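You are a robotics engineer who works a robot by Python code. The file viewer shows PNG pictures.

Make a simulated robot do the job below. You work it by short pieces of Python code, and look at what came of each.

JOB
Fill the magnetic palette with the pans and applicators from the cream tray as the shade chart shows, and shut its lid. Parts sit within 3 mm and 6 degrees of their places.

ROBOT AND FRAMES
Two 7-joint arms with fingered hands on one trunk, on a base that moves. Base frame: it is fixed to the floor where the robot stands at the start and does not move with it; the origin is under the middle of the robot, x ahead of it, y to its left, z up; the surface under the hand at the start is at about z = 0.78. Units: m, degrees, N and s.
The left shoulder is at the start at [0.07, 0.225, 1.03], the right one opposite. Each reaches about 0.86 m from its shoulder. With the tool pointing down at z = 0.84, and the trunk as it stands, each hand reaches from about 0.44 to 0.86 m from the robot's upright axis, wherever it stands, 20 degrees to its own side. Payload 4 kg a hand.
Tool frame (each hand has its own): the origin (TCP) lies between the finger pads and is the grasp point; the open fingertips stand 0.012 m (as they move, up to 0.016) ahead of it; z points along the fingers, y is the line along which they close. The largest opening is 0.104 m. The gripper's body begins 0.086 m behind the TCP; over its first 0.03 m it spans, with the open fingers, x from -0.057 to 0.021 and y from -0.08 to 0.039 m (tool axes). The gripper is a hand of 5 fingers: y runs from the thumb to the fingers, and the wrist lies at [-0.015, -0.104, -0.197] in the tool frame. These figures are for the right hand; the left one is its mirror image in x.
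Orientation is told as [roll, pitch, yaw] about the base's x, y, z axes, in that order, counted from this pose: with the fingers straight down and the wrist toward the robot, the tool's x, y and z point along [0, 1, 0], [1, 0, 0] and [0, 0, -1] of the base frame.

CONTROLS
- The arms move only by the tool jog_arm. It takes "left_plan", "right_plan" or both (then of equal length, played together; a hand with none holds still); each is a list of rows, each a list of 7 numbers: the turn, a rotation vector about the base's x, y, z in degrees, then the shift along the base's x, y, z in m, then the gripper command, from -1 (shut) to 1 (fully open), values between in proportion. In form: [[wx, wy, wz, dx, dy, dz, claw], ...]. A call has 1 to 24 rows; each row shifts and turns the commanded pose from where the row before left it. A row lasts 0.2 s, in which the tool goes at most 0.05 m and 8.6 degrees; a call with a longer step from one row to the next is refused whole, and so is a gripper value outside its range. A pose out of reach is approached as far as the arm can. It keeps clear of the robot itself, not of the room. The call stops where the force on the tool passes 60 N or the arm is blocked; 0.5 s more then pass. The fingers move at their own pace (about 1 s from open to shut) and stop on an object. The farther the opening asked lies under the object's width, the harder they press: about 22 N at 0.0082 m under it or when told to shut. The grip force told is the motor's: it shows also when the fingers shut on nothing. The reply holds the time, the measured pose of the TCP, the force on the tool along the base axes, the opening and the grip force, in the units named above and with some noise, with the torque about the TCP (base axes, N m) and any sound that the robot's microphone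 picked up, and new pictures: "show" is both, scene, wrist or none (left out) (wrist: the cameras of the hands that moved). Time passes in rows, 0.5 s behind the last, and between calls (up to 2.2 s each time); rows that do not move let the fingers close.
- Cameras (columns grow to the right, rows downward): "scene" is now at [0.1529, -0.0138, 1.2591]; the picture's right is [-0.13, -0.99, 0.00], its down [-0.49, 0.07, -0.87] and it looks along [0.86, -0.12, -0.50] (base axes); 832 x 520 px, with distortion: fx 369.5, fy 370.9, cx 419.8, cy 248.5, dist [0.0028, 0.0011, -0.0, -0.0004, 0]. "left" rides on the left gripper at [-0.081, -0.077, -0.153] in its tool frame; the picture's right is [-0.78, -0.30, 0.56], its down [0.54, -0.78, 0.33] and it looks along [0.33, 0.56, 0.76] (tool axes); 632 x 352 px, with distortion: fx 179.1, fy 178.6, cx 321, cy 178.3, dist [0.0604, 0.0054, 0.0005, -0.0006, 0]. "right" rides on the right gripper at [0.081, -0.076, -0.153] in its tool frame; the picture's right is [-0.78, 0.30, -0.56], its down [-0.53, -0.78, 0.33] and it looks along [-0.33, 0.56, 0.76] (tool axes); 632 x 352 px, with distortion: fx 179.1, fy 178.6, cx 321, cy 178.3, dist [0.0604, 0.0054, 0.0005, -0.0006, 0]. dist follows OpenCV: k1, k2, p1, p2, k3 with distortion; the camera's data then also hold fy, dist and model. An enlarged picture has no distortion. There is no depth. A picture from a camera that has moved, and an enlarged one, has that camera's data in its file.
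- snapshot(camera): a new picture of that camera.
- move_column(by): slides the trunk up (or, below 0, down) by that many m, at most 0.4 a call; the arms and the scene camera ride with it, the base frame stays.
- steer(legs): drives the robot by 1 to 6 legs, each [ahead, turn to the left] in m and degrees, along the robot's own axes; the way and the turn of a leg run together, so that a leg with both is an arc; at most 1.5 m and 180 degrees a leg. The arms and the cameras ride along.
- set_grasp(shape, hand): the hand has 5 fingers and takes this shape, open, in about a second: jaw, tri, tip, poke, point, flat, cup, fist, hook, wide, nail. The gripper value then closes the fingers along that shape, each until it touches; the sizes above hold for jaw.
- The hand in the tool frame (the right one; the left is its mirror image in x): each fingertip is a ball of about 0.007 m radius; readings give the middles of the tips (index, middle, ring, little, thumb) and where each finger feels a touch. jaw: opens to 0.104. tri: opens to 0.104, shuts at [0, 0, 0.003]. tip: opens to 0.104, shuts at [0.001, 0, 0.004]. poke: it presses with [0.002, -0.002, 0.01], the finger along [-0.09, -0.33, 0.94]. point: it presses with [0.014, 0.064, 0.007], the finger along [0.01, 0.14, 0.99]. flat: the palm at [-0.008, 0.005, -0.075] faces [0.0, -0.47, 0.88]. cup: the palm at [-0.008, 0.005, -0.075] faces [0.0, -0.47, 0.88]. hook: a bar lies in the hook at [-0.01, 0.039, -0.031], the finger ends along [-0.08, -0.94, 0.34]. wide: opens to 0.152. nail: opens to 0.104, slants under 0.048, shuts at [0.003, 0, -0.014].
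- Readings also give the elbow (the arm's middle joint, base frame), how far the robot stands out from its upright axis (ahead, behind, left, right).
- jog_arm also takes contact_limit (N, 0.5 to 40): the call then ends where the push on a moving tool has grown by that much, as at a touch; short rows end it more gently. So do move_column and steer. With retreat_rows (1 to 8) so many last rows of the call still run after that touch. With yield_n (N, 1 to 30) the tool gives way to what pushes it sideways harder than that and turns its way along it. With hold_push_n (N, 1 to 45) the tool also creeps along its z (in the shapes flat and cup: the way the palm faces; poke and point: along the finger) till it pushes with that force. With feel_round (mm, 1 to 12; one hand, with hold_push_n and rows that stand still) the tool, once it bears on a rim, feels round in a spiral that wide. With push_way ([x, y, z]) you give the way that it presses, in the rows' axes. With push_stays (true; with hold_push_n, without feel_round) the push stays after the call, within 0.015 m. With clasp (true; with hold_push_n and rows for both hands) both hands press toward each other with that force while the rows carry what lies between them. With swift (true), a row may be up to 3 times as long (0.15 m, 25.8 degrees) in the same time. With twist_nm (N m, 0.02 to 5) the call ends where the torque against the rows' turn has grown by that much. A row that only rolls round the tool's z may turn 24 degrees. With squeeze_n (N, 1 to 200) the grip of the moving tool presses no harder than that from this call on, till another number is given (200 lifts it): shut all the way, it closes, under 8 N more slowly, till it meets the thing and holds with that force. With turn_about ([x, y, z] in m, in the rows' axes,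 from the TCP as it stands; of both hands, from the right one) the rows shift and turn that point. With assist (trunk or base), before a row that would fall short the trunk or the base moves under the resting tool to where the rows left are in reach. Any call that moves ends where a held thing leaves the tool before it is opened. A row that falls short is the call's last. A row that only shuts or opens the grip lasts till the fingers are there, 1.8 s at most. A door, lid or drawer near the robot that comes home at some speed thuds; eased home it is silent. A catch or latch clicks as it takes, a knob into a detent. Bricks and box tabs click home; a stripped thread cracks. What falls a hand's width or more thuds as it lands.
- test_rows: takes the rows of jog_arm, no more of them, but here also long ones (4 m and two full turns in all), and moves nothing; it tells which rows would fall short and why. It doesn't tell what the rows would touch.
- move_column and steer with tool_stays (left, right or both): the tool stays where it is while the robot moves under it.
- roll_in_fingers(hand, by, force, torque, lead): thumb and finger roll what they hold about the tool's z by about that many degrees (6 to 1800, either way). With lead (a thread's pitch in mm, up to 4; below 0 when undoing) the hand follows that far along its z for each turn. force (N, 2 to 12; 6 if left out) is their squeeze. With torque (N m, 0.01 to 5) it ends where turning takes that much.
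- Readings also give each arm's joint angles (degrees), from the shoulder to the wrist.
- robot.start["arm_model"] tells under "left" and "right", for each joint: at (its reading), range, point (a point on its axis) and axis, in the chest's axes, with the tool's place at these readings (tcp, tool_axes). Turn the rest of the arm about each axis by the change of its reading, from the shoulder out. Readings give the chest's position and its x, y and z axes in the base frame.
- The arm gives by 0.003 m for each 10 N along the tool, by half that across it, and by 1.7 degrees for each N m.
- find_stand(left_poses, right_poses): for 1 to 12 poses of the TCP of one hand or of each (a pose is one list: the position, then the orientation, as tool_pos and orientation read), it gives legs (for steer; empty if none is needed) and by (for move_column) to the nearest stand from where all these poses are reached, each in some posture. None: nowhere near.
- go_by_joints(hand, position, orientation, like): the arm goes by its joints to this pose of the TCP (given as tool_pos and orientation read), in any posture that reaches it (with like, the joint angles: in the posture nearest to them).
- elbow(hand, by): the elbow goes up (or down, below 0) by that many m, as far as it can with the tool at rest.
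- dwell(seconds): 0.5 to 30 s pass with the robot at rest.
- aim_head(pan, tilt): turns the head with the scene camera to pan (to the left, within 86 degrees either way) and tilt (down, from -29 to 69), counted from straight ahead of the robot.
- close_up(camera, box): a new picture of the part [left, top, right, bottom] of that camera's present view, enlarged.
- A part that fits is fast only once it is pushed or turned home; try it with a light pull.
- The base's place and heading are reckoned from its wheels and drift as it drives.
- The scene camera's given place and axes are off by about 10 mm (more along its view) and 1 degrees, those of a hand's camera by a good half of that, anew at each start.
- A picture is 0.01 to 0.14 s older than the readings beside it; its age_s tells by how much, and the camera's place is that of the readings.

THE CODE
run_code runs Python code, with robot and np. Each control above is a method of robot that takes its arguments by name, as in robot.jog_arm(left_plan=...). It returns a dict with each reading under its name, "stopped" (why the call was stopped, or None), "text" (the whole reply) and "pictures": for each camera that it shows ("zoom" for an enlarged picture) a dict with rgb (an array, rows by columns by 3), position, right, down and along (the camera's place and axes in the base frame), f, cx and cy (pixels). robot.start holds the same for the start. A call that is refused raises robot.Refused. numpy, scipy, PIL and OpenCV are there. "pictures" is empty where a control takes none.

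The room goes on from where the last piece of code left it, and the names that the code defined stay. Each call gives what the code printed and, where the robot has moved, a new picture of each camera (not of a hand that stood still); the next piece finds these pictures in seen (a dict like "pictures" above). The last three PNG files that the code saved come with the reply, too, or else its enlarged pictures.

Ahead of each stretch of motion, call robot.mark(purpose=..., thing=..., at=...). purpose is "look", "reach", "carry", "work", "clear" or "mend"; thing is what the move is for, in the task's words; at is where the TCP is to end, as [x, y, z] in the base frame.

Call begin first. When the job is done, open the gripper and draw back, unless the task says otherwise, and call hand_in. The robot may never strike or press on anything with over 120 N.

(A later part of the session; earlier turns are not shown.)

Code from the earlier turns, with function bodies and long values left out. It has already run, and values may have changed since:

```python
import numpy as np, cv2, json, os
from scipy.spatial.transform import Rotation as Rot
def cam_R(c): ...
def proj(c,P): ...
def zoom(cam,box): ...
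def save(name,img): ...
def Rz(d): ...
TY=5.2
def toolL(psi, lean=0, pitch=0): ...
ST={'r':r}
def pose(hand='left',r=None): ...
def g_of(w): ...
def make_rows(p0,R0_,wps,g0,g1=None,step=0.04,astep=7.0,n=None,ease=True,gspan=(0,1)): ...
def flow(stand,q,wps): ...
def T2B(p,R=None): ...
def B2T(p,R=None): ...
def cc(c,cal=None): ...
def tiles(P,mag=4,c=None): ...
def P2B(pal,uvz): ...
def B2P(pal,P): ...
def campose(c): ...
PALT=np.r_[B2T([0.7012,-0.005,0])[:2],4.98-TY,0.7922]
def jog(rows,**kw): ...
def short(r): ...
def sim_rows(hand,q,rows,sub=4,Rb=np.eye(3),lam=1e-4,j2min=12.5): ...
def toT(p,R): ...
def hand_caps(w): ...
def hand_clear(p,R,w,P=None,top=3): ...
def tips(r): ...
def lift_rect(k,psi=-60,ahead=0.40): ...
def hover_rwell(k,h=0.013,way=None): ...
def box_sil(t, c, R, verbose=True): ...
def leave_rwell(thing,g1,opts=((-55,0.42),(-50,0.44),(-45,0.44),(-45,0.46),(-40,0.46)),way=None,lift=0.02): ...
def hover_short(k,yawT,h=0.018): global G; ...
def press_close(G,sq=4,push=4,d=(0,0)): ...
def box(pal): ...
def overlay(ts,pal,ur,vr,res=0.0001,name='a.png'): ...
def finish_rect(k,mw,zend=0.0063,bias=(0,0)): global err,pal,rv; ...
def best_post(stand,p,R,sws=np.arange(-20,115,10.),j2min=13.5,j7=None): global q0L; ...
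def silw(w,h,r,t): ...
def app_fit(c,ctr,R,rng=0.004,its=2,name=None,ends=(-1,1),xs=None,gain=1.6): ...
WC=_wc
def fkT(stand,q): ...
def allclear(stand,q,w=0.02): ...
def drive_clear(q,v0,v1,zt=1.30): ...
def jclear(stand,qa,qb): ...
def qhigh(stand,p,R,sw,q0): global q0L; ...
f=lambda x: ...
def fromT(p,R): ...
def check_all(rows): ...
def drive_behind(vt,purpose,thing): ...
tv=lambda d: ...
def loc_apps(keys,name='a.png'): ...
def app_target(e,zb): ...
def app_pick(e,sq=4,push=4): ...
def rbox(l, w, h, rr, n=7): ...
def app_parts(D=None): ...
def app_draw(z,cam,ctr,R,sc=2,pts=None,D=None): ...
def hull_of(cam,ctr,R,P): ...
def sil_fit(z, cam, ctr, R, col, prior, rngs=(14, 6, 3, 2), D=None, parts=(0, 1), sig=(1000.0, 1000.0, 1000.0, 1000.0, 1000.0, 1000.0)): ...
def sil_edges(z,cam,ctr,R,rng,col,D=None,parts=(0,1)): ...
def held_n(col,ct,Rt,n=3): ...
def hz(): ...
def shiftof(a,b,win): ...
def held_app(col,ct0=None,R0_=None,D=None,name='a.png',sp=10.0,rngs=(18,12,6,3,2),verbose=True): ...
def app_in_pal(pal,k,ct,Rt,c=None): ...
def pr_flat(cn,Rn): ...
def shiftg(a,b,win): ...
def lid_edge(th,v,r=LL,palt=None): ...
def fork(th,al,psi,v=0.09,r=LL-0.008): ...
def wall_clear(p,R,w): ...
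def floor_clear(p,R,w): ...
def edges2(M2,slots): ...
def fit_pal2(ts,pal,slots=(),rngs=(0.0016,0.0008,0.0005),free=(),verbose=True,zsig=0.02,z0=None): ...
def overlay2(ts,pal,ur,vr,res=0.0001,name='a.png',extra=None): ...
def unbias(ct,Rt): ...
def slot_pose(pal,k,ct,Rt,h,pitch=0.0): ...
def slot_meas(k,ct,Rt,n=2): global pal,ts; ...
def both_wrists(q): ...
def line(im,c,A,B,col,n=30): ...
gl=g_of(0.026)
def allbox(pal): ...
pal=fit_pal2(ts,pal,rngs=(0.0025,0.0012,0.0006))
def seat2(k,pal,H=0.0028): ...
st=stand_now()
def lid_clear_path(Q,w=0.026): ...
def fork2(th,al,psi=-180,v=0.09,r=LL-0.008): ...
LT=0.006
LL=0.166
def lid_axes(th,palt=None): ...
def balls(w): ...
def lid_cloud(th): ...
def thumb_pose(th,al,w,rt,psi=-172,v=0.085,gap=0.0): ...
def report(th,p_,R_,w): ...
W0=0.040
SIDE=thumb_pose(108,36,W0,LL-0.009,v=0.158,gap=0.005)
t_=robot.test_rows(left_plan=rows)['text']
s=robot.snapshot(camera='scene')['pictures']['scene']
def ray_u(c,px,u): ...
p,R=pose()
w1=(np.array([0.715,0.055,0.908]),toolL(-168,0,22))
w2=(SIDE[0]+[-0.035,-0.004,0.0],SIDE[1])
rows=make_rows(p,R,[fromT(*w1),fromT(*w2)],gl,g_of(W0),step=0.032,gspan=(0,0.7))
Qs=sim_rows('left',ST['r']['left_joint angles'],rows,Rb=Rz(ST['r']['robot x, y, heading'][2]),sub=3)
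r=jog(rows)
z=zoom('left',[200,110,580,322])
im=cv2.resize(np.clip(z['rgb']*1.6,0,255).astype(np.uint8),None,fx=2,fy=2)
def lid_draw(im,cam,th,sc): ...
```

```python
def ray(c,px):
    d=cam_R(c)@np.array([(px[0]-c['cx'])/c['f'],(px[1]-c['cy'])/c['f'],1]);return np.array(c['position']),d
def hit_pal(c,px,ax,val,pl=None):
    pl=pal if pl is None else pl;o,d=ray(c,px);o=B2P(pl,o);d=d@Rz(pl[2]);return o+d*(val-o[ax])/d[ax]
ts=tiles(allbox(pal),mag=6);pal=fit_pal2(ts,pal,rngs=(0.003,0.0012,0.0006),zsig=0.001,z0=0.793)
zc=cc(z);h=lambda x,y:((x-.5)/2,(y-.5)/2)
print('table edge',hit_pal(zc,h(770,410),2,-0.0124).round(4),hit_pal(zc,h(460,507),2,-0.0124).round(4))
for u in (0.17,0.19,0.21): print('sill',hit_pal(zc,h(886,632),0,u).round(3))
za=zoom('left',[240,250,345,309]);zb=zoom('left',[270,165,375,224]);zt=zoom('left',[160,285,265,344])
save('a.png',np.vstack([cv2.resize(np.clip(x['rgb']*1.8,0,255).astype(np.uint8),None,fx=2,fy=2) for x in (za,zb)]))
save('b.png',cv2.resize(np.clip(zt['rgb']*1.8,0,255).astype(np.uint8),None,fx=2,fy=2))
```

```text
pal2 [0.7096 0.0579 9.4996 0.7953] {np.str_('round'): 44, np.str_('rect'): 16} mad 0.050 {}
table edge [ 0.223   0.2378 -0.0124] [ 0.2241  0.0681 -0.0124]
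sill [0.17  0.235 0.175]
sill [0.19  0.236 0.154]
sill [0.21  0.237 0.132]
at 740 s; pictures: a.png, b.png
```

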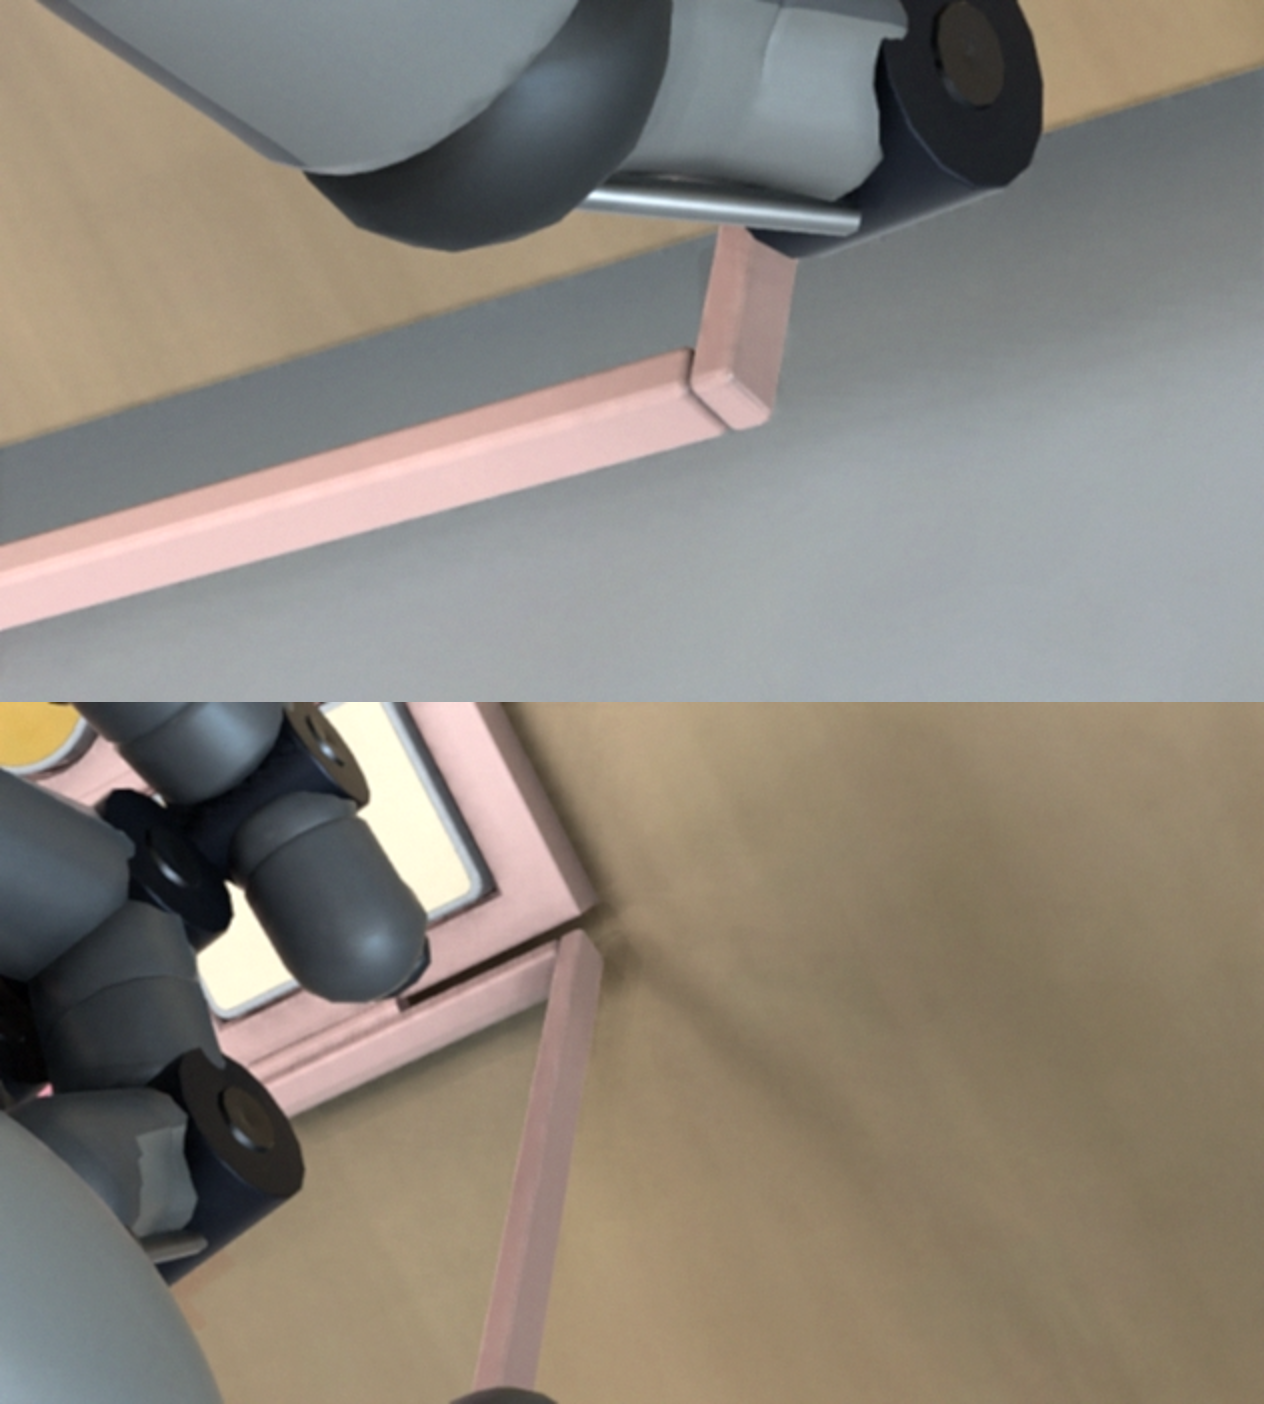

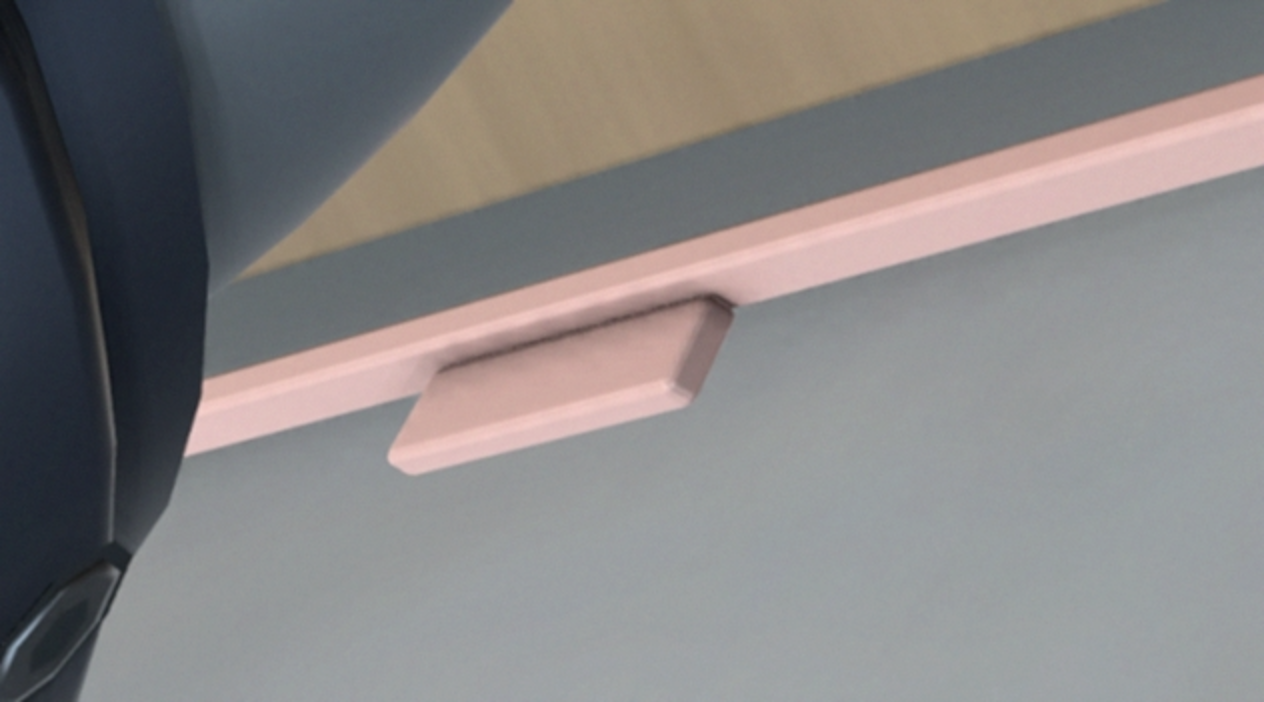

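```python
A=hit_pal(cc(za),h(729,371),1,0.1250);B=hit_pal(cc(za),h(772,416),1,0.1250)
C=hit_pal(cc(zb),h(582,228),1,0.1250);D=hit_pal(cc(zb),h(603,256),1,0.1250);E0=hit_pal(cc(zb),h(580,213),2,0)
print(A.round(4),B.round(4),C.round(4),D.round(4),E0.round(4))
# with the length known (palette depth) instead of v
def on_len(c,px,H,L):
    o,d=ray(c,px);o=B2P(pal,o);d=d@Rz(pal[2]);t=np.linspace(0.05,0.35,3000);X=o+t[:,None]*d;e=np.hypot(X[:,0]-H[0],X[:,2]-H[1])-L;i=np.where(np.diff(np.sign(e)))[0][0];return X[i]
X=on_len(cc(za),h(729,371),(0.0855,0.0),0.168);print(X.round(4),np.degrees(np.arctan2(X[2],-(X[0]-0.0855))))
print('angle',np.degrees(np.arctan2(A[2]-C[2],-(A[0]-C[0]))),'len',np.linalg.norm(A-C),'thick',np.linalg.norm(A-B))
print('tab',hit_pal(cc(zt),h(675,382),1,0.0195).round(4),hit_pal(cc(zt),h(712,294),1,0.0195).round(4))
print(B2T([pal[0],pal[1],pal[3]]),pal[2]-TY+WC[2],PALT)
```

```text
[0.1453 0.125  0.155 ] [0.1509 0.125  0.153 ] [0.0845 0.125  0.0038] [0.0896 0.125  0.0013] [0.0827 0.1243 0.    ]
[0.1437 0.127  0.1576] 110.28662852135511
angle 111.91660908096416 len 0.16294648437214557 thick 0.005908305902621808
tab [0.1521 0.0195 0.1599] [0.149  0.0195 0.1538]
[ 0.6995 -0.0623  0.7953] -0.45649494840687055 [ 0.6969 -0.0637 -0.2687  0.7924]
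at 740 s; pictures: none, as the robot has not moved
```

```python
PAL_HI=np.r_[B2T([pal[0],pal[1],0])[:2],pal[2]-TY+WC[2],pal[3]];PAL_LO=np.array([0.6975,-0.0635,-0.3,0.7928])
HU,HH=0.0835,0.002;TH0=111.5
def lid_axes(th,palt=None):
    a=np.clip(th/100,0,1);palt=PAL_HI*a+PAL_LO*(1-a) if palt is None else palt;t=np.radians(th);Rp=Rz(palt[2]);en=Rp@np.array([np.sin(t),0,np.cos(t)])
    return P2B(palt,[HU,0,HH])+en*LT/2,Rp@np.array([-np.cos(t),0,np.sin(t)]),en,Rp@np.array([0,1.,0])
def wall_clear(p,R,w): return min(0.915-max((p+R@a)[0],(p+R@b)[0])-r_ for a,b,r_ in hand_caps(w).values())
def balls(w): return np.array([-.0015,w/2+0.0066,-.0141]),np.array([-.0015,-w/2-0.0074,-.0148])
W0=0.046;VG=0.095;PSI=-174
SIDE=thumb_pose(TH0,35,W0,LL-0.009,psi=PSI,v=0.152,gap=0.0065);IN=thumb_pose(TH0,35,W0,LL-0.009,psi=PSI,v=VG,gap=0.0065);MID=thumb_pose(TH0,35,W0,LL-0.009,psi=PSI,v=0.135,gap=0.0065)
for x in (SIDE,MID,IN): print(x[0].round(3),report(TH0,*x,W0))
p,R=pose()
rows=make_rows(p,R,[fromT(SIDE[0]+[-0.006,0,0],SIDE[1]),fromT(*MID),fromT(*IN)],g_of(W0),step=0.018)
def path_report(rows,ths,ws):
    p,R=pose()
    for row,th,w in zip(rows,ths,ws):
        p=p+np.array(row[3:6]);R=Rot.from_rotvec(np.radians(row[:3])).as_matrix()@R;print('  ',report(th,*toT(p,R),w))
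path_report(rows,[TH0]*30,[W0]*30)
Qs=sim_rows('left',ST['r']['left_joint angles'],rows,Rb=Rz(ST['r']['robot x, y, heading'][2]),sub=3);print(Qs[-1].round())
t_=robot.test_rows(left_plan=rows)['text'];print(t_[:300])
```

```text
[0.844 0.085 0.907] th 111 idx in 59 gap 6 | thumb in 9 gap 7 | wall 34 floor 112 chart 258 | idx0 18 mid 18 ring 19 little 20
[0.844 0.068 0.907] th 111 idx in 59 gap 6 | thumb in 9 gap 7 | wall 35 floor 112 chart 252 | idx0 7 th0 9 th2 11 th1 13
[0.843 0.028 0.907] th 111 idx in 59 gap 6 | thumb in 9 gap 7 | wall 35 floor 112 chart 241 | idx0 6 th0 6 th2 9 th1 11
   th 111 idx in 70 gap 38 | thumb in 19 gap -27 | wall 69 floor 115 chart 229 | th1 22 th0 23 th2 27 idx0 44
   th 111 idx in 65 gap 22 | thumb in 15 gap -10 | wall 52 floor 113 chart 244 | th2 20 th0 20 th1 20 idx0 30
   th 111 idx in 61 gap 10 | thumb in 11 gap 2 | wall 39 floor 112 chart 254 | th2 19 th0 19 idx0 20 th1 22
   th 111 idx in 59 gap 6 | thumb in 9 gap 7 | wall 34 floor 112 chart 252 | idx0 6 th0 8 th2 11 th1 13
   th 111 idx in 59 gap 4 | thumb in 8 gap 8 | wall 33 floor 112 chart 247 | idx0 5 th0 8 th2 10 th1 12
   th 111 idx in 59 gap 5 | thumb in 9 gap 7 | wall 34 floor 112 chart 243 | idx0 5 th0 7 th2 10 th1 12
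   th 111 idx in 59 gap 6 | thumb in 9 gap 7 | wall 35 floor 112 chart 241 | idx0 6 th0 6 th2 9 th1 11
[ -1.  82. -27.  39. -71.  68.  43.]
every row is in reach
left fingertips at the last pose, as now bent (base frame): [[0.807, 0.165, 0.903], [0.815, 0.157, 0.949], [0.818, 0.14, 0.957], [0.819, 0.129, 0.961], [0.85, 0.177, 0.935]]
at 740 s; pictures: scene
```

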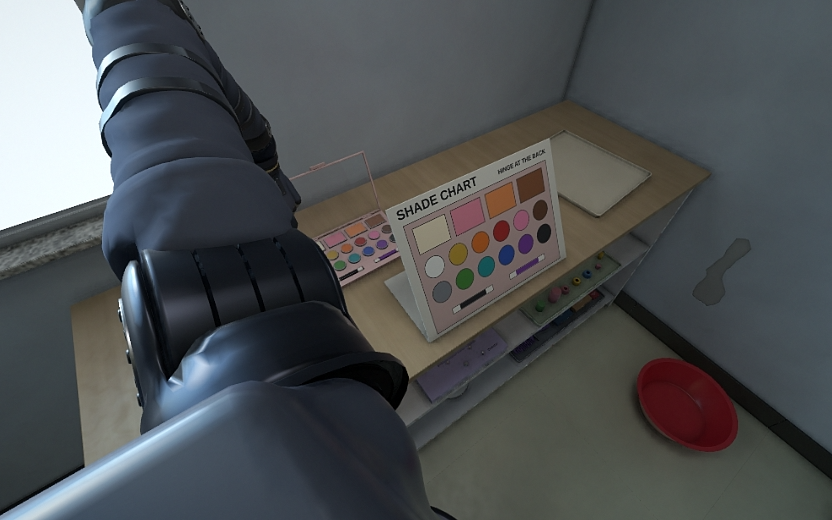

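```python
r=jog(rows);short(r);tips(r)
z=zoom('left',[220,150,430,267]);im=cv2.resize(np.clip(z['rgb']*1.6,0,255).astype(np.uint8),None,fx=2,fy=2);lid_draw(im,cc(z),TH0,2);save('a.png',im)
print(report(TH0,*toT(*pose()),r['left_width']))
PATH=[(TH0,35,0.040,0.009),(103,35,0.033,0.009),(93,35,0.027,0.009),(82,35,0.022,0.010),(70,35,0.019,0.011),(58,35,0.018,0.012),(46,36,0.018,0.015),(34,38,0.018,0.019),(23,40,0.018,0.023),(13,41,0.018,0.026)]
q2=np.array(r['left_joint angles'])
for th,al,w,ins in PATH:
    p_,R_=thumb_pose(th,al,w,LL-ins,psi=PSI,v=VG);Q,c_,s_,e_,n_=flow(st,q2,[(p_,R_)]);q2=Q[-1]
    print(report(th,p_,R_,w),'| arm %.0f sw %.0f err %.0f'%(c_*1e3,s_,e_*1e3),q2.round())
```

```text
t 742.3 stop: None p [0.8358, 0.1725, 0.9078] [-0.2, 35.0, -164.1] F [1.6, -1.0, 0.0] w 0.0453 q [-1.3, 81.8, -25.5, 39.2, -72.6, 68.4, 43.7] 
  tips [-0.0018, 0.0296, -0.0139] [-0.0015, -0.0297, -0.0152] ff 0.1 touch None
th 111 idx in 58 gap 6 | thumb in 8 gap 6 | wall 35 floor 114 chart 241 | idx0 6 th0 6 th2 10 th1 11
th 111 idx in 54 gap 9 | thumb in 9 gap 0 | wall 40 floor 117 chart 236 | th0 -0 th1 7 idx0 9 th2 11 | arm 221 sw 115 err 0 [ -3.  83. -25.  41. -71.  68.  44.]
th 103 idx in 44 gap 11 | thumb in 9 gap 0 | wall 61 floor 129 chart 216 | th0 -0 th1 9 idx0 11 th2 14 | arm 203 sw 136 err 0 [-18.  93. -29.  52. -52.  58.  46.]
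th  93 idx in 35 gap 12 | thumb in 9 gap 0 | wall 87 floor 138 chart 191 | th0 -0 th1 12 idx0 12 th2 17 | arm 179 sw 149 err 0 [-19. 101. -40.  62. -39.  50.  45.]
th  82 idx in 27 gap 12 | thumb in 10 gap 0 | wall 116 floor 140 chart 165 | th0 0 idx0 12 th1 14 little 18 | arm 154 sw 154 err 0 [-18. 106. -46.  71. -36.  44.  48.]
th  70 idx in 20 gap 12 | thumb in 11 gap 0 | wall 148 floor 135 chart 139 | th0 0 idx0 12 little 16 th1 16 | arm 132 sw 157 err 0 [-18. 109. -48.  80. -36.  38.  51.]
th  58 idx in 14 gap 12 | thumb in 12 gap -0 | wall 177 floor 122 chart 119 | th0 0 idx0 12 little 14 ring 15 | arm 114 sw 159 err 0 [-21. 111. -47.  86. -38.  32.  56.]
th  46 idx in 11 gap 12 | thumb in 15 gap 0 | wall 203 floor 101 chart 102 | th0 0 idx0 12 mid 12 ring 12 | arm 92 sw 161 err 0 [-28. 111. -42.  91. -43.  26.  63.]
th  34 idx in 10 gap 11 | thumb in 19 gap -0 | wall 224 floor 75 chart 81 | th0 0 mid 9 ring 9 little 10 | arm 74 sw 165 err 0 [-40. 112. -34.  93. -49.  19.  72.]
th  23 idx in 9 gap 9 | thumb in 23 gap -0 | wall 237 floor 48 chart 67 | th0 0 mid 5 ring 6 little 8 | arm 60 sw 171 err 0 [-55. 114. -25.  94. -52.  12.  80.]
th  13 idx in 8 gap 6 | thumb in 26 gap 0 | wall 245 floor 23 chart 60 | th0 0 mid 3 ring 5 little 6 | arm 54 sw 167 err 0 [-62. 111. -15.  92. -74.  13. 100.]
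at 742 s; pictures: scene, left, a.png
```

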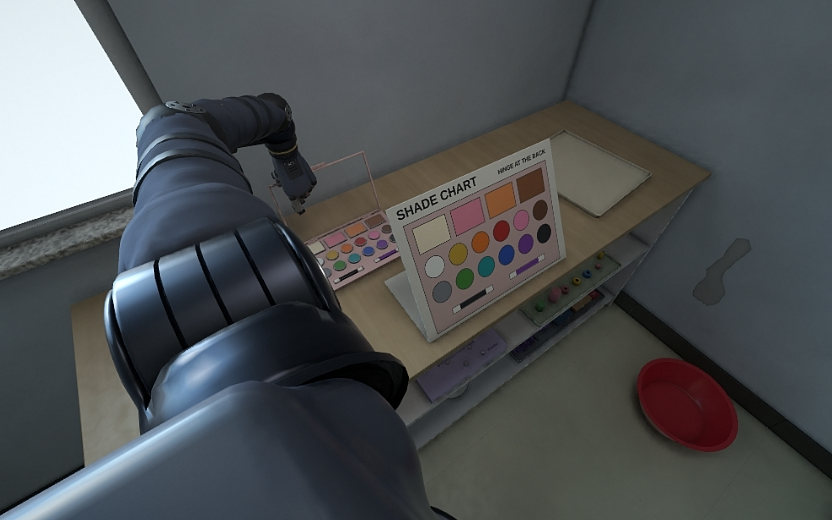

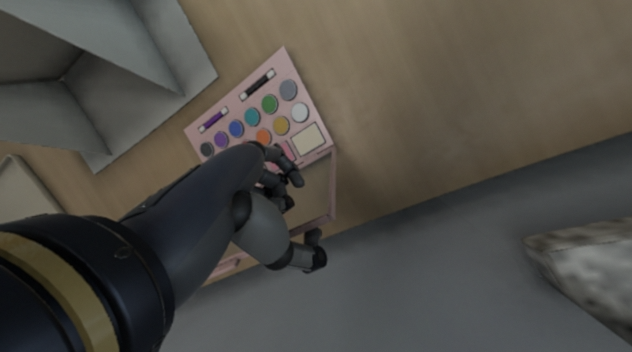

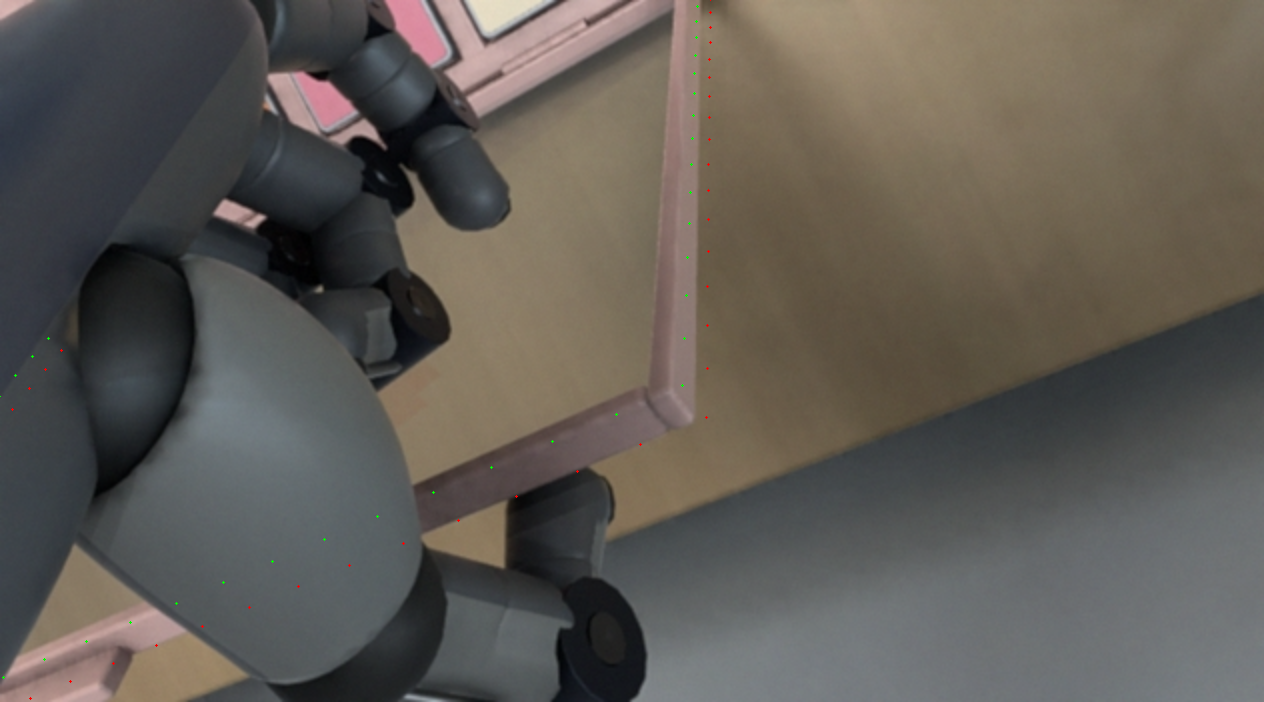

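```python
PA=np.array(PATH,float)[::-1]
def lid_wp(th,w=None):
    al,w_,ins=[np.interp(th,PA[:,0],PA[:,i]) for i in (1,2,3)];w=w_ if w is None else w
    return thumb_pose(th,al,w,LL-ins,psi=PSI,v=VG),w
def lid_rows(ths,ws=None):
    p,R=pose();rows=[]
    for i,th in enumerate(ths):
        (pt,Rt_),w=lid_wp(th,None if ws is None else ws[i]);pn,Rn=fromT(pt,Rt_)
        rows.append([*np.degrees(Rot.from_matrix(Rn@R.T).as_rotvec()),*(pn-p),g_of(w)]);p,R=pn,Rn
    return np.round(rows,5).tolist()
rows=lid_rows([112,110,106.5,102.5,99,97],[0.042,0.038,0.034,0.030,0.030,0.030])
print(np.round(rows,3));t_=robot.test_rows(left_plan=rows)['text'];assert t_.startswith('every row')
robot.mark(purpose='work',thing='lid of the palette',at=fromT(*lid_wp(13)[0])[0].tolist())
r=jog(rows);short(r);tips(r)
def lid_look(th,name='a.png'):
    global pal
    ts=tiles(allbox(pal),mag=5)
    try: pal=fit_pal2(ts,pal,rngs=(0.003,0.0012,0.0006),zsig=0.001,z0=0.793)
    except Exception as ex: print(ex)
    z=zoom('left',[200,110,460,255]);im=cv2.resize(np.clip(z['rgb']*1.6,0,255).astype(np.uint8),None,fx=2,fy=2);lid_draw(im,cc(z),th,2);save(name,im);return z
z=lid_look(97)
```

```text
[[-0.158 -0.045 -0.059 -0.003 -0.001  0.002 -0.192]
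 [ 0.     0.     0.    -0.003 -0.     0.004 -0.269]
 [ 0.     0.     0.    -0.007 -0.001  0.005 -0.346]
 [ 0.     0.     0.    -0.009 -0.001  0.005 -0.423]
 [ 0.     0.     0.    -0.009 -0.002  0.003 -0.423]
 [ 0.     0.     0.    -0.005 -0.001  0.001 -0.423]]
  t 743.9 stop: None p [0.7984, 0.1665, 0.9246] [-0.1, 35.2, -164.1] F [0.7, 0.9, 0.2] w 0.0297 q [-21.1, 99.5, -36.9, 58.8, -40.9, 51.7, 44.7] 
  tips [-0.0021, 0.0212, -0.0149] [-0.0018, -0.0208, -0.0158] ff 0.0 touch None
pal2 [0.7096 0.0564 9.6658 0.7954] {np.str_('round'): 95, np.str_('rect'): 26} mad 0.052 {}
at 744 s; pictures: scene, left, a.png
```

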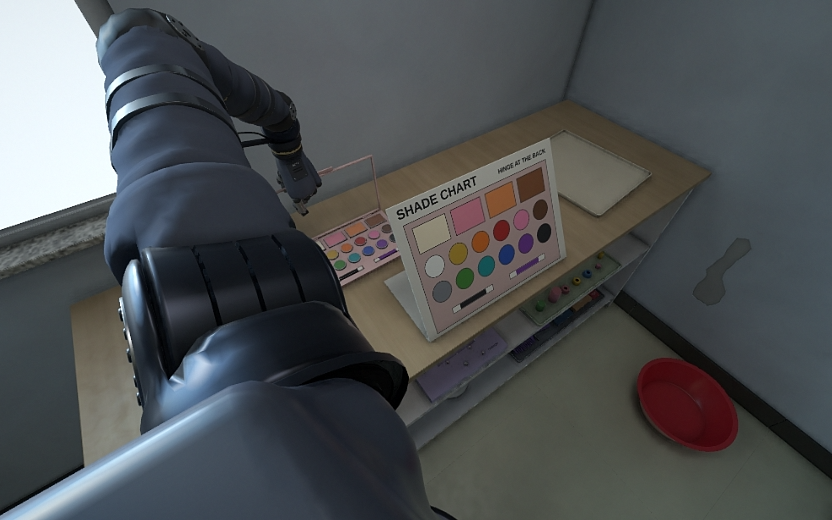

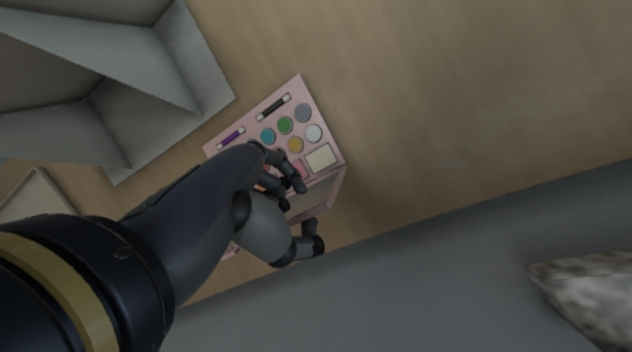

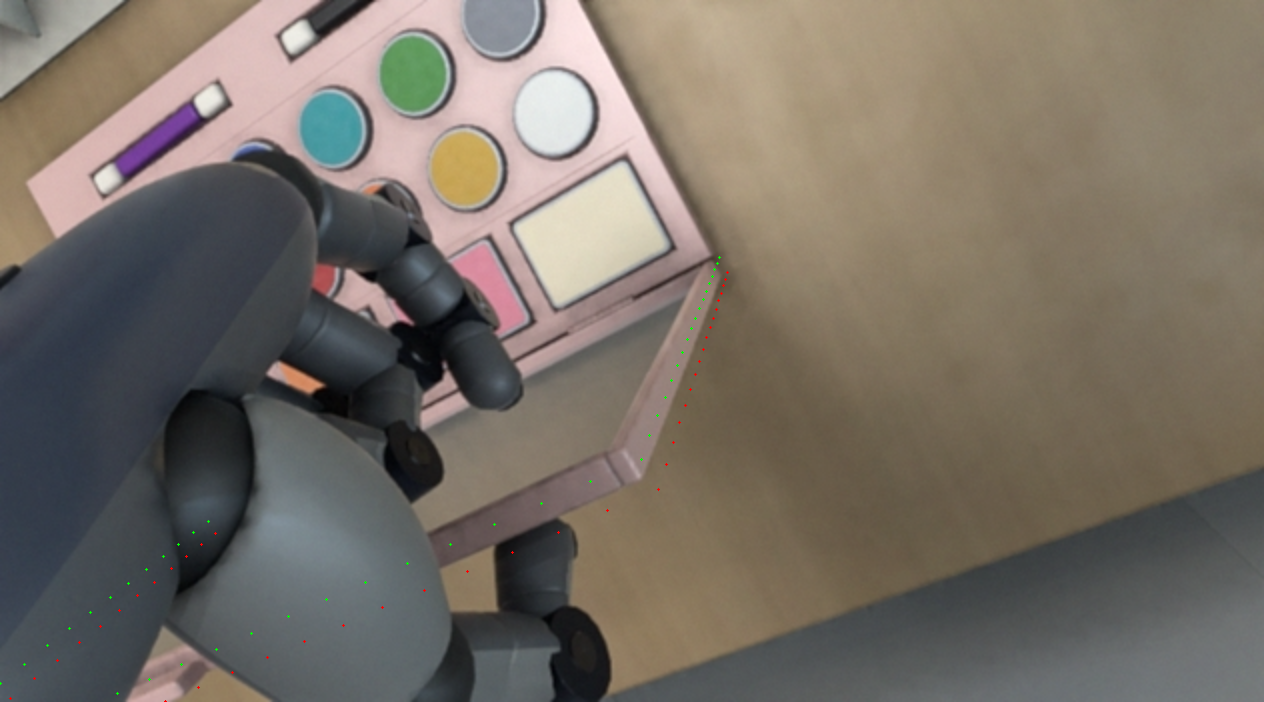

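```python
PA[:,3]+=0.002
ths=[94,89,83,77,71,65,59,53,47.5,43,40]
ws=[0.030,0.026,0.026,0.022,0.022,0.018,0.018,0.018,0.018,0.018,0.018]
rows=lid_rows(ths,ws);t_=robot.test_rows(left_plan=rows)['text'];print(t_[:80]);assert t_.startswith('every row')
m,q=check_all(rows)
r=jog(rows);short(r);tips(r)
z=lid_look(40)
```

```text
every row is in reach
left fingertips at the last pose, as now bent (base frame)
  rows 11 arm/hand-chart/lid/height [100.  93.  10. 100.] sw 163 [-34. 112. -39.  92. -44.  22.  66.]
  t 746.6 stop: None p [0.6685, 0.1442, 0.8793] [0.1, 36.9, -164.2] F [-0.4, 0.2, 0.6] w 0.0183 q [-33.2, 111.5, -38.9, 92.6, -44.2, 21.8, 65.6] 
  tips [-0.0035, 0.0161, -0.0136] [-0.0033, -0.0174, -0.0142] ff 0.0 touch [None, [0.0112, 0.0048, -0.0218], None, None, None]
pal2 [0.7162 0.0579 6.7024 0.7946] {np.str_('round'): 8, np.str_('rect'): 19} mad 0.151 {}
at 747 s; pictures: scene, left, a.png
```

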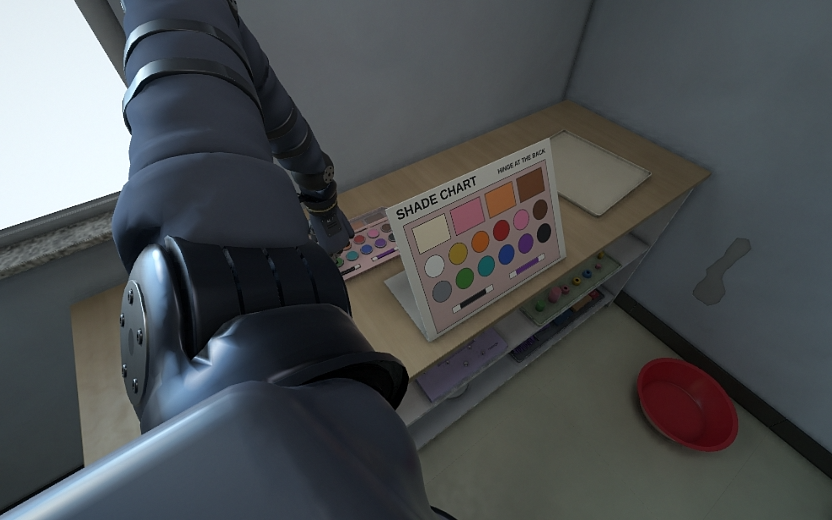

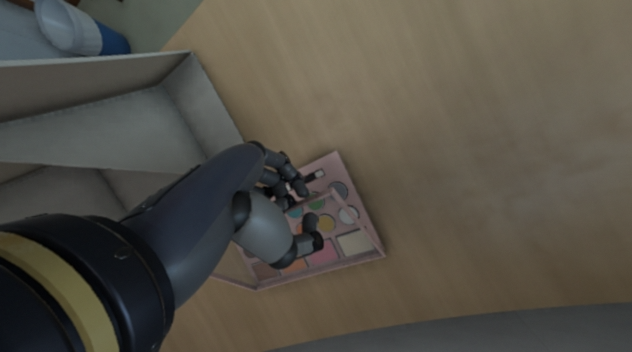

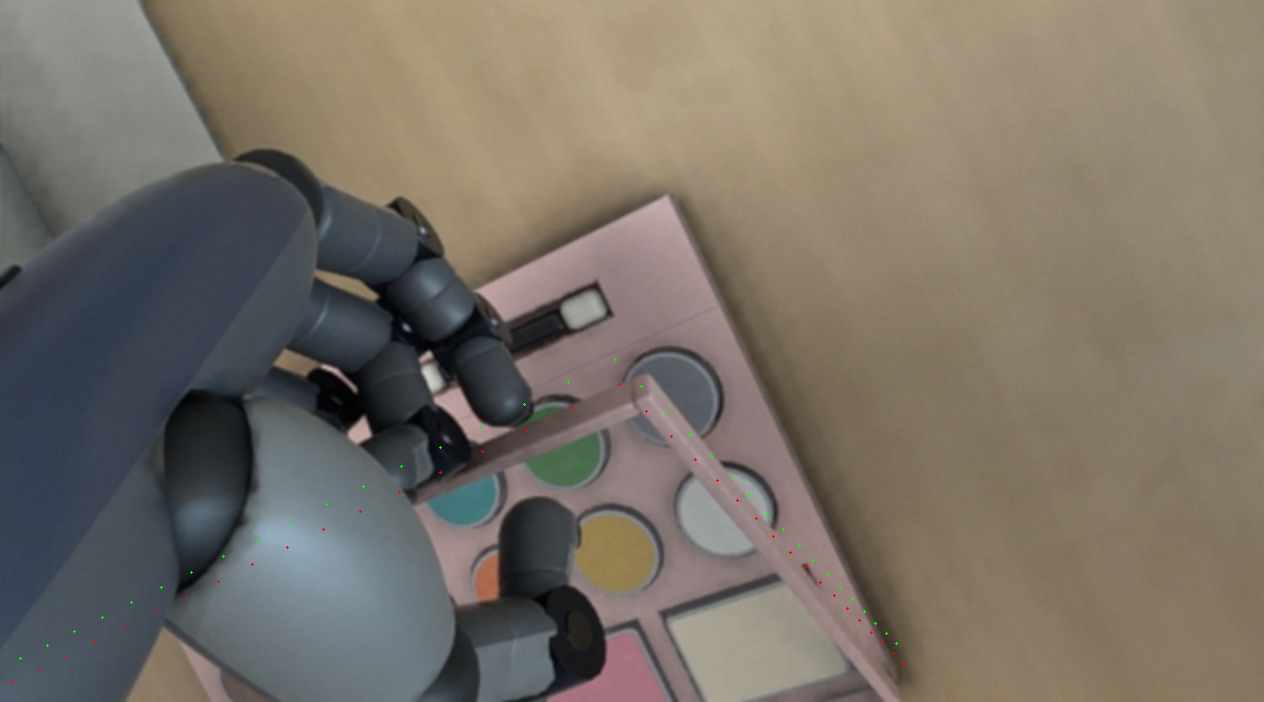

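```python
zc=cc(z);palP=np.array([0.7096,0.0564,9.6,0.7945])
for nm,px in (('front-left',(666,197)),('front',(480,288)),('left',(880,655))): print(nm,hit_pal(zc,h(*px),2,0,palP).round(4))
A=hit_pal(zc,h(666,197),2,0,palP);B=hit_pal(zc,h(480,288),2,0,palP)
yaw=np.degrees(np.arctan2(-(A-B)[0],(A-B)[1]));print('yaw',yaw)
c0_=A-Rz(yaw)@[-0.083,0.1245,0];pl=np.r_[P2B(palP,c0_)[:2],palP[2]+yaw,palP[3]];print(pl.round(4))
ts=tiles(allbox(pl),mag=5);pl2=fit_pal2(ts,pl,rngs=(0.003,0.0012,0.0006),zsig=0.0005,z0=0.7945)
overlay2(ts,pl2,(-0.1,0.11),(-0.05,0.15),res=0.0002)
zk=zoom('left',[255,170,360,229]);save('b.png',cv2.resize(np.clip(zk['rgb']*1.8,0,255).astype(np.uint8),None,fx=2,fy=2))
print(ST['r']['left_fingertips'],ST['r']['left_touch'])
```

```text
front-left [-0.0695  0.1284  0.    ]
front [-0.0732  0.0619  0.    ]
left [0.0852 0.1199 0.    ]
yaw -3.211337371667604
[0.716  0.0569 6.3887 0.7945]
pal2 [0.7161 0.0583 6.6673 0.7951] {np.str_('round'): 67, np.str_('rect'): 26} mad 0.060 {}
[[-0.0035, 0.0161, -0.0136], [0.0089, -0.004, -0.0426], [0.0257, -0.007, -0.054], [0.0356, -0.0083, -0.0611], [-0.0033, -0.0174, -0.0142]] [None, [0.0112, 0.0048, -0.0218], None, None, None]
at 747 s; pictures: a.png, b.png
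```

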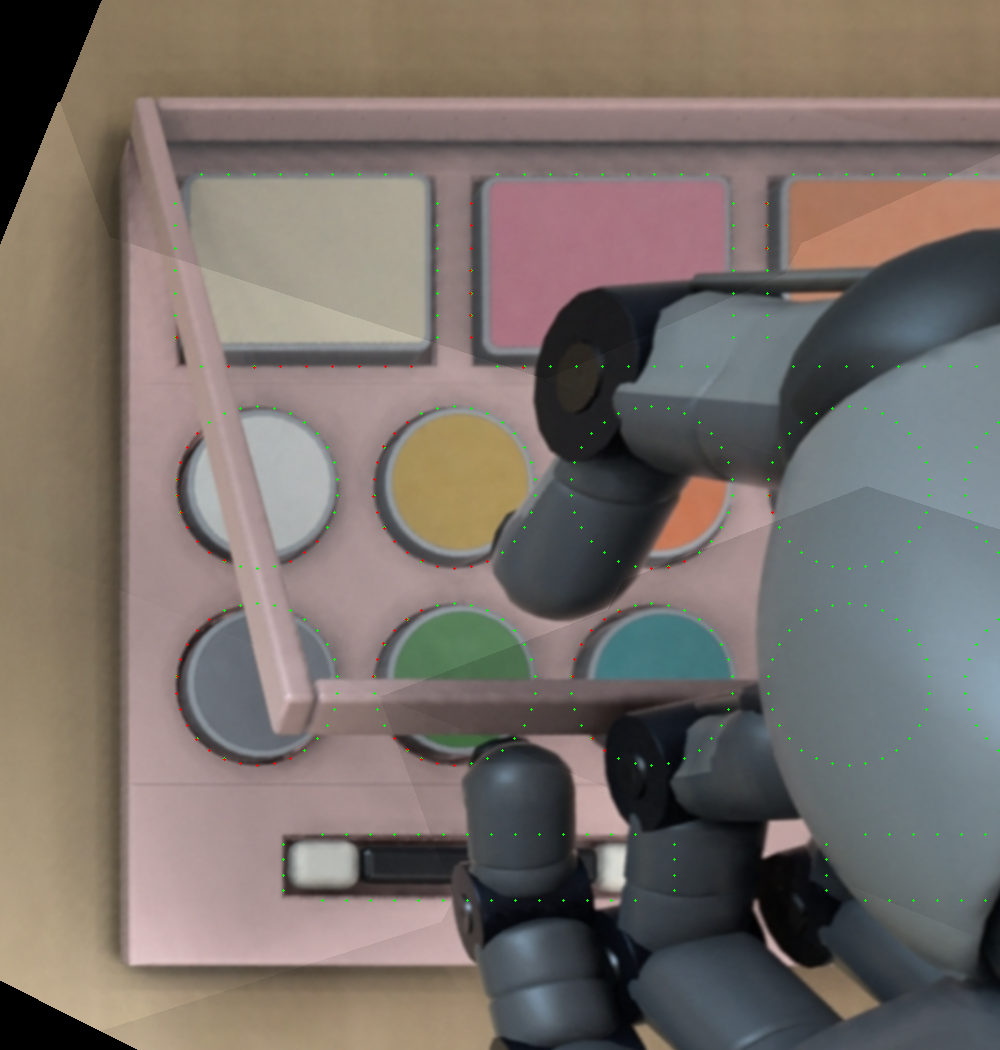

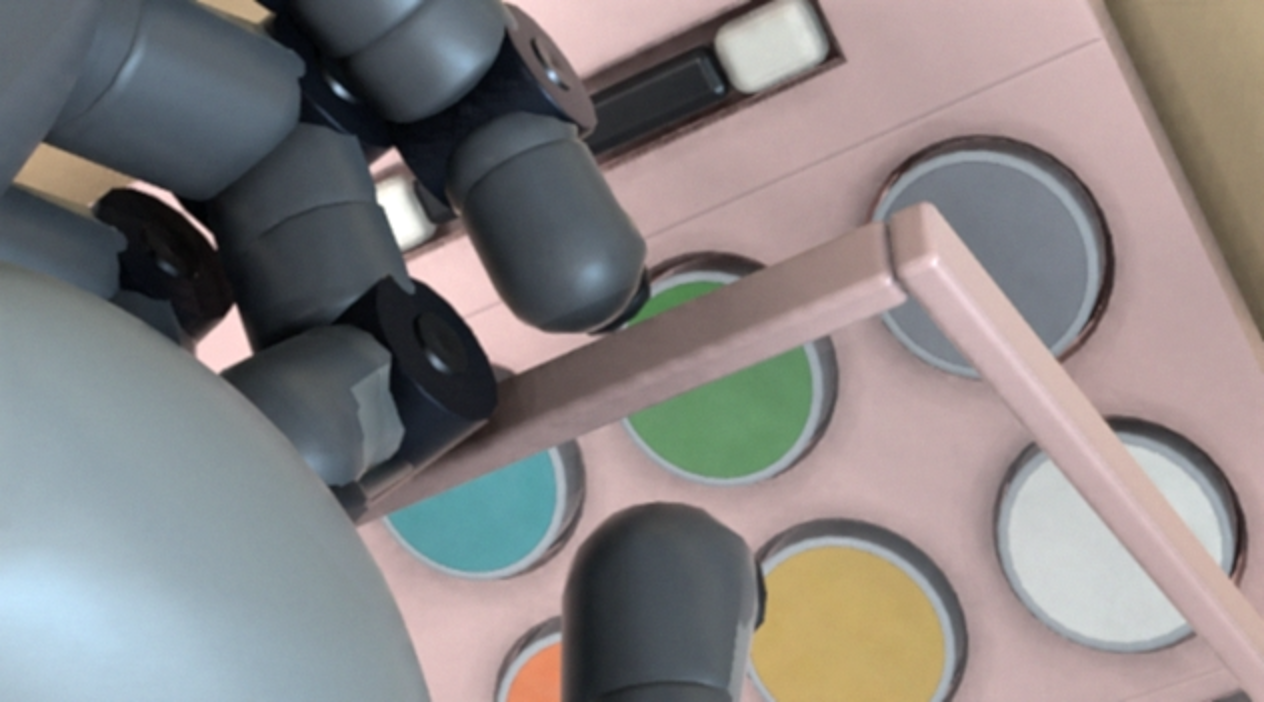

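```python
pal=pl2.copy();zkc=cc(zk)
Ci=hit_pal(zkc,h(930,204),1,0.1250);Co=hit_pal(zkc,h(936,261),1,0.1250)
print(Ci.round(4),Co.round(4))
for X in (Ci,Co): print(np.hypot(X[0]-HU,X[2]-HH).round(4),np.degrees(np.arctan2(X[2]-HH,HU-X[0])).round(2))
for L_ in (0.163,0.166):
    X=on_len(zkc,h(930,204),(HU,HH),L_);print(L_,X.round(4),np.degrees(np.arctan2(X[2]-HH,HU-X[0])).round(2))
PAL_HI=np.r_[B2T([pal[0],pal[1],0])[:2],pal[2]-TY+WC[2],pal[3]];print(PAL_HI)
pc,Rc=campose(zk);pt,Rt_=toT(pc,Rc)
def in_tool(th,pt,Rt_,palt):
    o,er,en,ev=lid_axes(th,palt);v=(pt+Rt_@[0.011,0,-0.02]-o)@ev
    return [((o+LL*er+v*ev+n_*en-pt)@Rt_*1e3).round(1) for n_ in(-LT/2,LT/2)]
for th in (36,37,38,39,40,41):
    o,er,en,ev=lid_axes(th,PAL_HI);ft=np.array(ST['r']['left_fingertips']);I,T_=[pt+Rt_@b-o for b in (ft[0],ft[4])]
    print(th,in_tool(th,pt,Rt_,PAL_HI),'idx in %.1f gap %.1f thumb in %.1f gap %.1f'%((LL-I@er)*1e3,(-I@en-LT/2-0.007)*1e3,(LL-T_@er)*1e3,(T_@en-LT/2-0.007)*1e3))
```

```text
[-0.0514  0.125   0.1003] [-0.0481  0.125   0.1053]
0.1669 36.06
0.1673 38.14
0.163 [-0.0506  0.1234  0.0947] 34.66
0.166 [-0.0513  0.1246  0.099 ] 35.75
[ 0.7059 -0.063  -3.2888  0.7951]
36 [array([ 10.3,   4.2, -21.2]), array([ 10.9,  -1.5, -23. ])] idx in 2.1 gap 7.8 thumb in 11.1 gap 4.2
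37 [array([ 10.6,   1.5, -22.1]), array([ 11.2,  -4.2, -23.8])] idx in 2.4 gap 10.7 thumb in 10.8 gap 1.5
38 [array([ 10.9,  -1.3, -22.9]), array([ 11.5,  -7. , -24.4])] idx in 2.7 gap 13.6 thumb in 10.6 gap -1.2
39 [array([ 11.2,  -4.1, -23.6]), array([ 11.8,  -9.9, -25.1])] idx in 3.1 gap 16.4 thumb in 10.4 gap -4.0
40 [array([ 11.5,  -6.9, -24.3]), array([ 12.1, -12.7, -25.7])] idx in 3.5 gap 19.2 thumb in 10.3 gap -6.7
41 [array([ 11.8,  -9.7, -24.9]), array([ 12.4, -15.5, -26.2])] idx in 4.0 gap 22.1 thumb in 10.2 gap -9.4
at 747 s; pictures: none, as the robot has not moved
```

```python
PAL_LO=np.array([0.7045,-0.0635,-3.3,0.7932]);PAL_HI36=PAL_HI.copy()
def lid_axes(th,palt=None):
    a=np.clip(th/36,0,1);palt=PAL_HI36*a+PAL_LO*(1-a) if palt is None else palt;t=np.radians(th);Rp=Rz(palt[2]);en=Rp@np.array([np.sin(t),0,np.cos(t)])
    return P2B(palt,[HU,0,HH])+en*LT/2,Rp@np.array([-np.cos(t),0,np.sin(t)]),en,Rp@np.array([0,1.,0])
LL=0.1665
_hc=hand_caps
def hand_caps(w):
    C=_hc(w);A=lambda *x:np.array(x,float)
    C['midD']=(A(.011,.006,-.029),A(.012,.03,-.043),.0075);C['ringD']=(A(.027,.004,-.039),A(.028,.028,-.05),.0075);C['litD']=(A(.04,.002,-.046),A(.043,.024,-.056),.007);return C
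def lid_cloud(th):
    o,er,en,ev=lid_axes(th);Rr,V,N=np.meshgrid(np.linspace(LL-0.08,LL,41),np.linspace(-.03,.1255,105),[-LT/2,0,LT/2]);return o+Rr.reshape(-1,1)*er+V.reshape(-1,1)*ev+N.reshape(-1,1)*en
def index_pose(th,al,w,ins,psi,v=0.094,gap=0.0):
    o,er,en,ev=lid_axes(th);R=toolL(psi,0,al);return o+(LL-ins)*er+v*ev-(LT/2+0.007+gap)*en-R@balls(w)[0],R
pt,Rt_=toT(*pose());print(report(36,pt,Rt_,0.018));o,er,en,ev=lid_axes(36);print('v',(pt+Rt_@balls(0.018)[0]-o)@ev)
SEQ=[(36,39,0.018,0.0012,-176,0.004),(35.5,42,0.022,0.002,-179,0.001),(34,43,0.028,0.0025,-182,0),(31.5,44,0.035,0.003,-184,0),(28,44,0.042,0.003,-185,0),(24,44,0.042,0.003,-185,0),(20,44,0.042,0.003,-185,0),(16,44,0.042,0.003,-185,0),(12.5,44,0.042,0.0025,-185,0),(10,44,0.042,0.0025,-185,0)]
q2=np.array(ST['r']['left_joint angles'])
for th,al,w,ins,psi,gap in SEQ+[(5,44,0.042,0.001,-185,0)]:
    p_,R_=index_pose(th,al,w,ins,psi,gap=gap);Q,c_,s_,e_,n_=flow(st,q2,[(p_,R_)]);q2=Q[-1]
    print(report(th,p_,R_,w),'| arm %.0f sw %.0f err %.0f'%(c_*1e3,s_,e_*1e3),q2.round())
def seq_rows(SEQ):
    p,R=pose();rows=[]
    for th,al,w,ins,psi,gap in SEQ:
        pn,Rn=fromT(*index_pose(th,al,w,ins,psi,gap=gap));rows.append([*np.degrees(Rot.from_matrix(Rn@R.T).as_rotvec()),*(pn-p),g_of(w)]);p,R=pn,Rn
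    return np.round(rows,5).tolist()
rows=seq_rows(SEQ);print(np.round(rows,4));print(robot.test_rows(left_plan=rows)['text'][:300])
```

```text
th  36 idx in 2 gap 8 | thumb in 11 gap 2 | wall 213 floor 88 chart 91 | midD -0 th0 3 ringD 7 idx0 9
v 0.08902251447210176
th  36 idx in 1 gap 4 | thumb in 9 gap 7 | wall 213 floor 92 chart 93 | midD 2 idx0 4 th0 7 ringD 10 | arm 83 sw 166 err 0 [-35. 114. -39.  94. -46.  19.  67.]
th  35 idx in 2 gap 1 | thumb in 9 gap 14 | wall 211 floor 92 chart 88 | idx0 1 midD 2 ringD 11 mid 13 | arm 79 sw 171 err 0 [-39. 117. -38.  96. -48.  14.  69.]
th  34 idx in 3 gap 0 | thumb in 11 gap 21 | wall 210 floor 89 chart 87 | idx0 0 midD 2 mid 12 ringD 12 | arm 78 sw 172 err 0 [-41. 118. -38.  97. -50.  12.  68.]
th  31 idx in 3 gap -0 | thumb in 15 gap 28 | wall 209 floor 83 chart 84 | idx0 0 midD 3 mid 11 ringD 13 | arm 76 sw 175 err 0 [-44. 119. -37.  98. -51.   9.  69.]
th  28 idx in 3 gap 0 | thumb in 20 gap 33 | wall 210 floor 75 chart 82 | idx0 0 midD 5 mid 9 ringD 14 | arm 74 sw 176 err 0 [-47. 119. -35.  98. -52.   8.  69.]
th  24 idx in 3 gap 0 | thumb in 23 gap 32 | wall 215 floor 64 chart 78 | idx0 0 midD 4 mid 9 ringD 14 | arm 71 sw 177 err 0 [-51. 119. -33.  97. -52.   6.  71.]
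th  20 idx in 3 gap -0 | thumb in 27 gap 31 | wall 219 floor 53 chart 75 | idx0 0 midD 4 mid 8 ring 13 | arm 68 sw 179 err 0 [-56. 119. -30.  97. -51.   4.  72.]
th  16 idx in 3 gap 0 | thumb in 30 gap 29 | wall 222 floor 42 chart 73 | idx0 0 midD 4 mid 7 ring 12 | arm 66 sw -180 err 0 [-60. 120. -27.  96. -51.   3.  73.]
th  12 idx in 3 gap 0 | thumb in 33 gap 27 | wall 224 floor 32 chart 71 | idx0 0 midD 4 mid 7 ring 12 | arm 64 sw -178 err 0 [-64. 120. -24.  95. -51.   2.  73.]
th  10 idx in 3 gap -0 | thumb in 35 gap 26 | wall 226 floor 25 chart 70 | idx0 0 midD 3 mid 6 ring 12 | arm 64 sw -179 err 1 [-65. 119. -23.  94. -58.   2.  80.]
th   5 idx in 1 gap -0 | thumb in 37 gap 23 | wall 229 floor 11 chart 69 | idx0 0 midD 4 mid 7 ring 12 | arm 63 sw 170 err 0 [-65. 111. -15.  93. -95.  10. 110.]
[[ 0.6154 -2.0094 -1.7822  0.0011  0.0045  0.005  -0.6538]
 [ 0.6472 -2.9297 -2.9993  0.0032 -0.0006  0.0032 -0.5769]
 [ 0.1643 -0.9865 -2.9999  0.0009 -0.0011 -0.0008 -0.4615]
 [ 0.1211 -0.9927 -2.     -0.0008 -0.001  -0.0037 -0.3269]
 [-0.      0.     -1.     -0.0022 -0.0009 -0.0066 -0.1923]
 [ 0.      0.      0.     -0.0047 -0.0006 -0.0107 -0.1923]
 [ 0.      0.      0.     -0.0039 -0.0005 -0.011  -0.1923]
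 [ 0.      0.      0.     -0.0032 -0.0004 -0.0112 -0.1923]
 [ 0.      0.      0.     -0.0026 -0.0004 -0.0099 -0.1923]
 [ 0.      0.      0.     -0.0012 -0.0002 -0.0072 -0.1923]]
every row is in reach
left fingertips at the last pose, as now bent (base frame): [[0.634, 0.144, 0.826], [0.63, 0.131, 0.86], [0.625, 0.115, 0.871], [0.623, 0.103, 0.877], [0.658, 0.146, 0.848]]
at 747 s; pictures: scene
```

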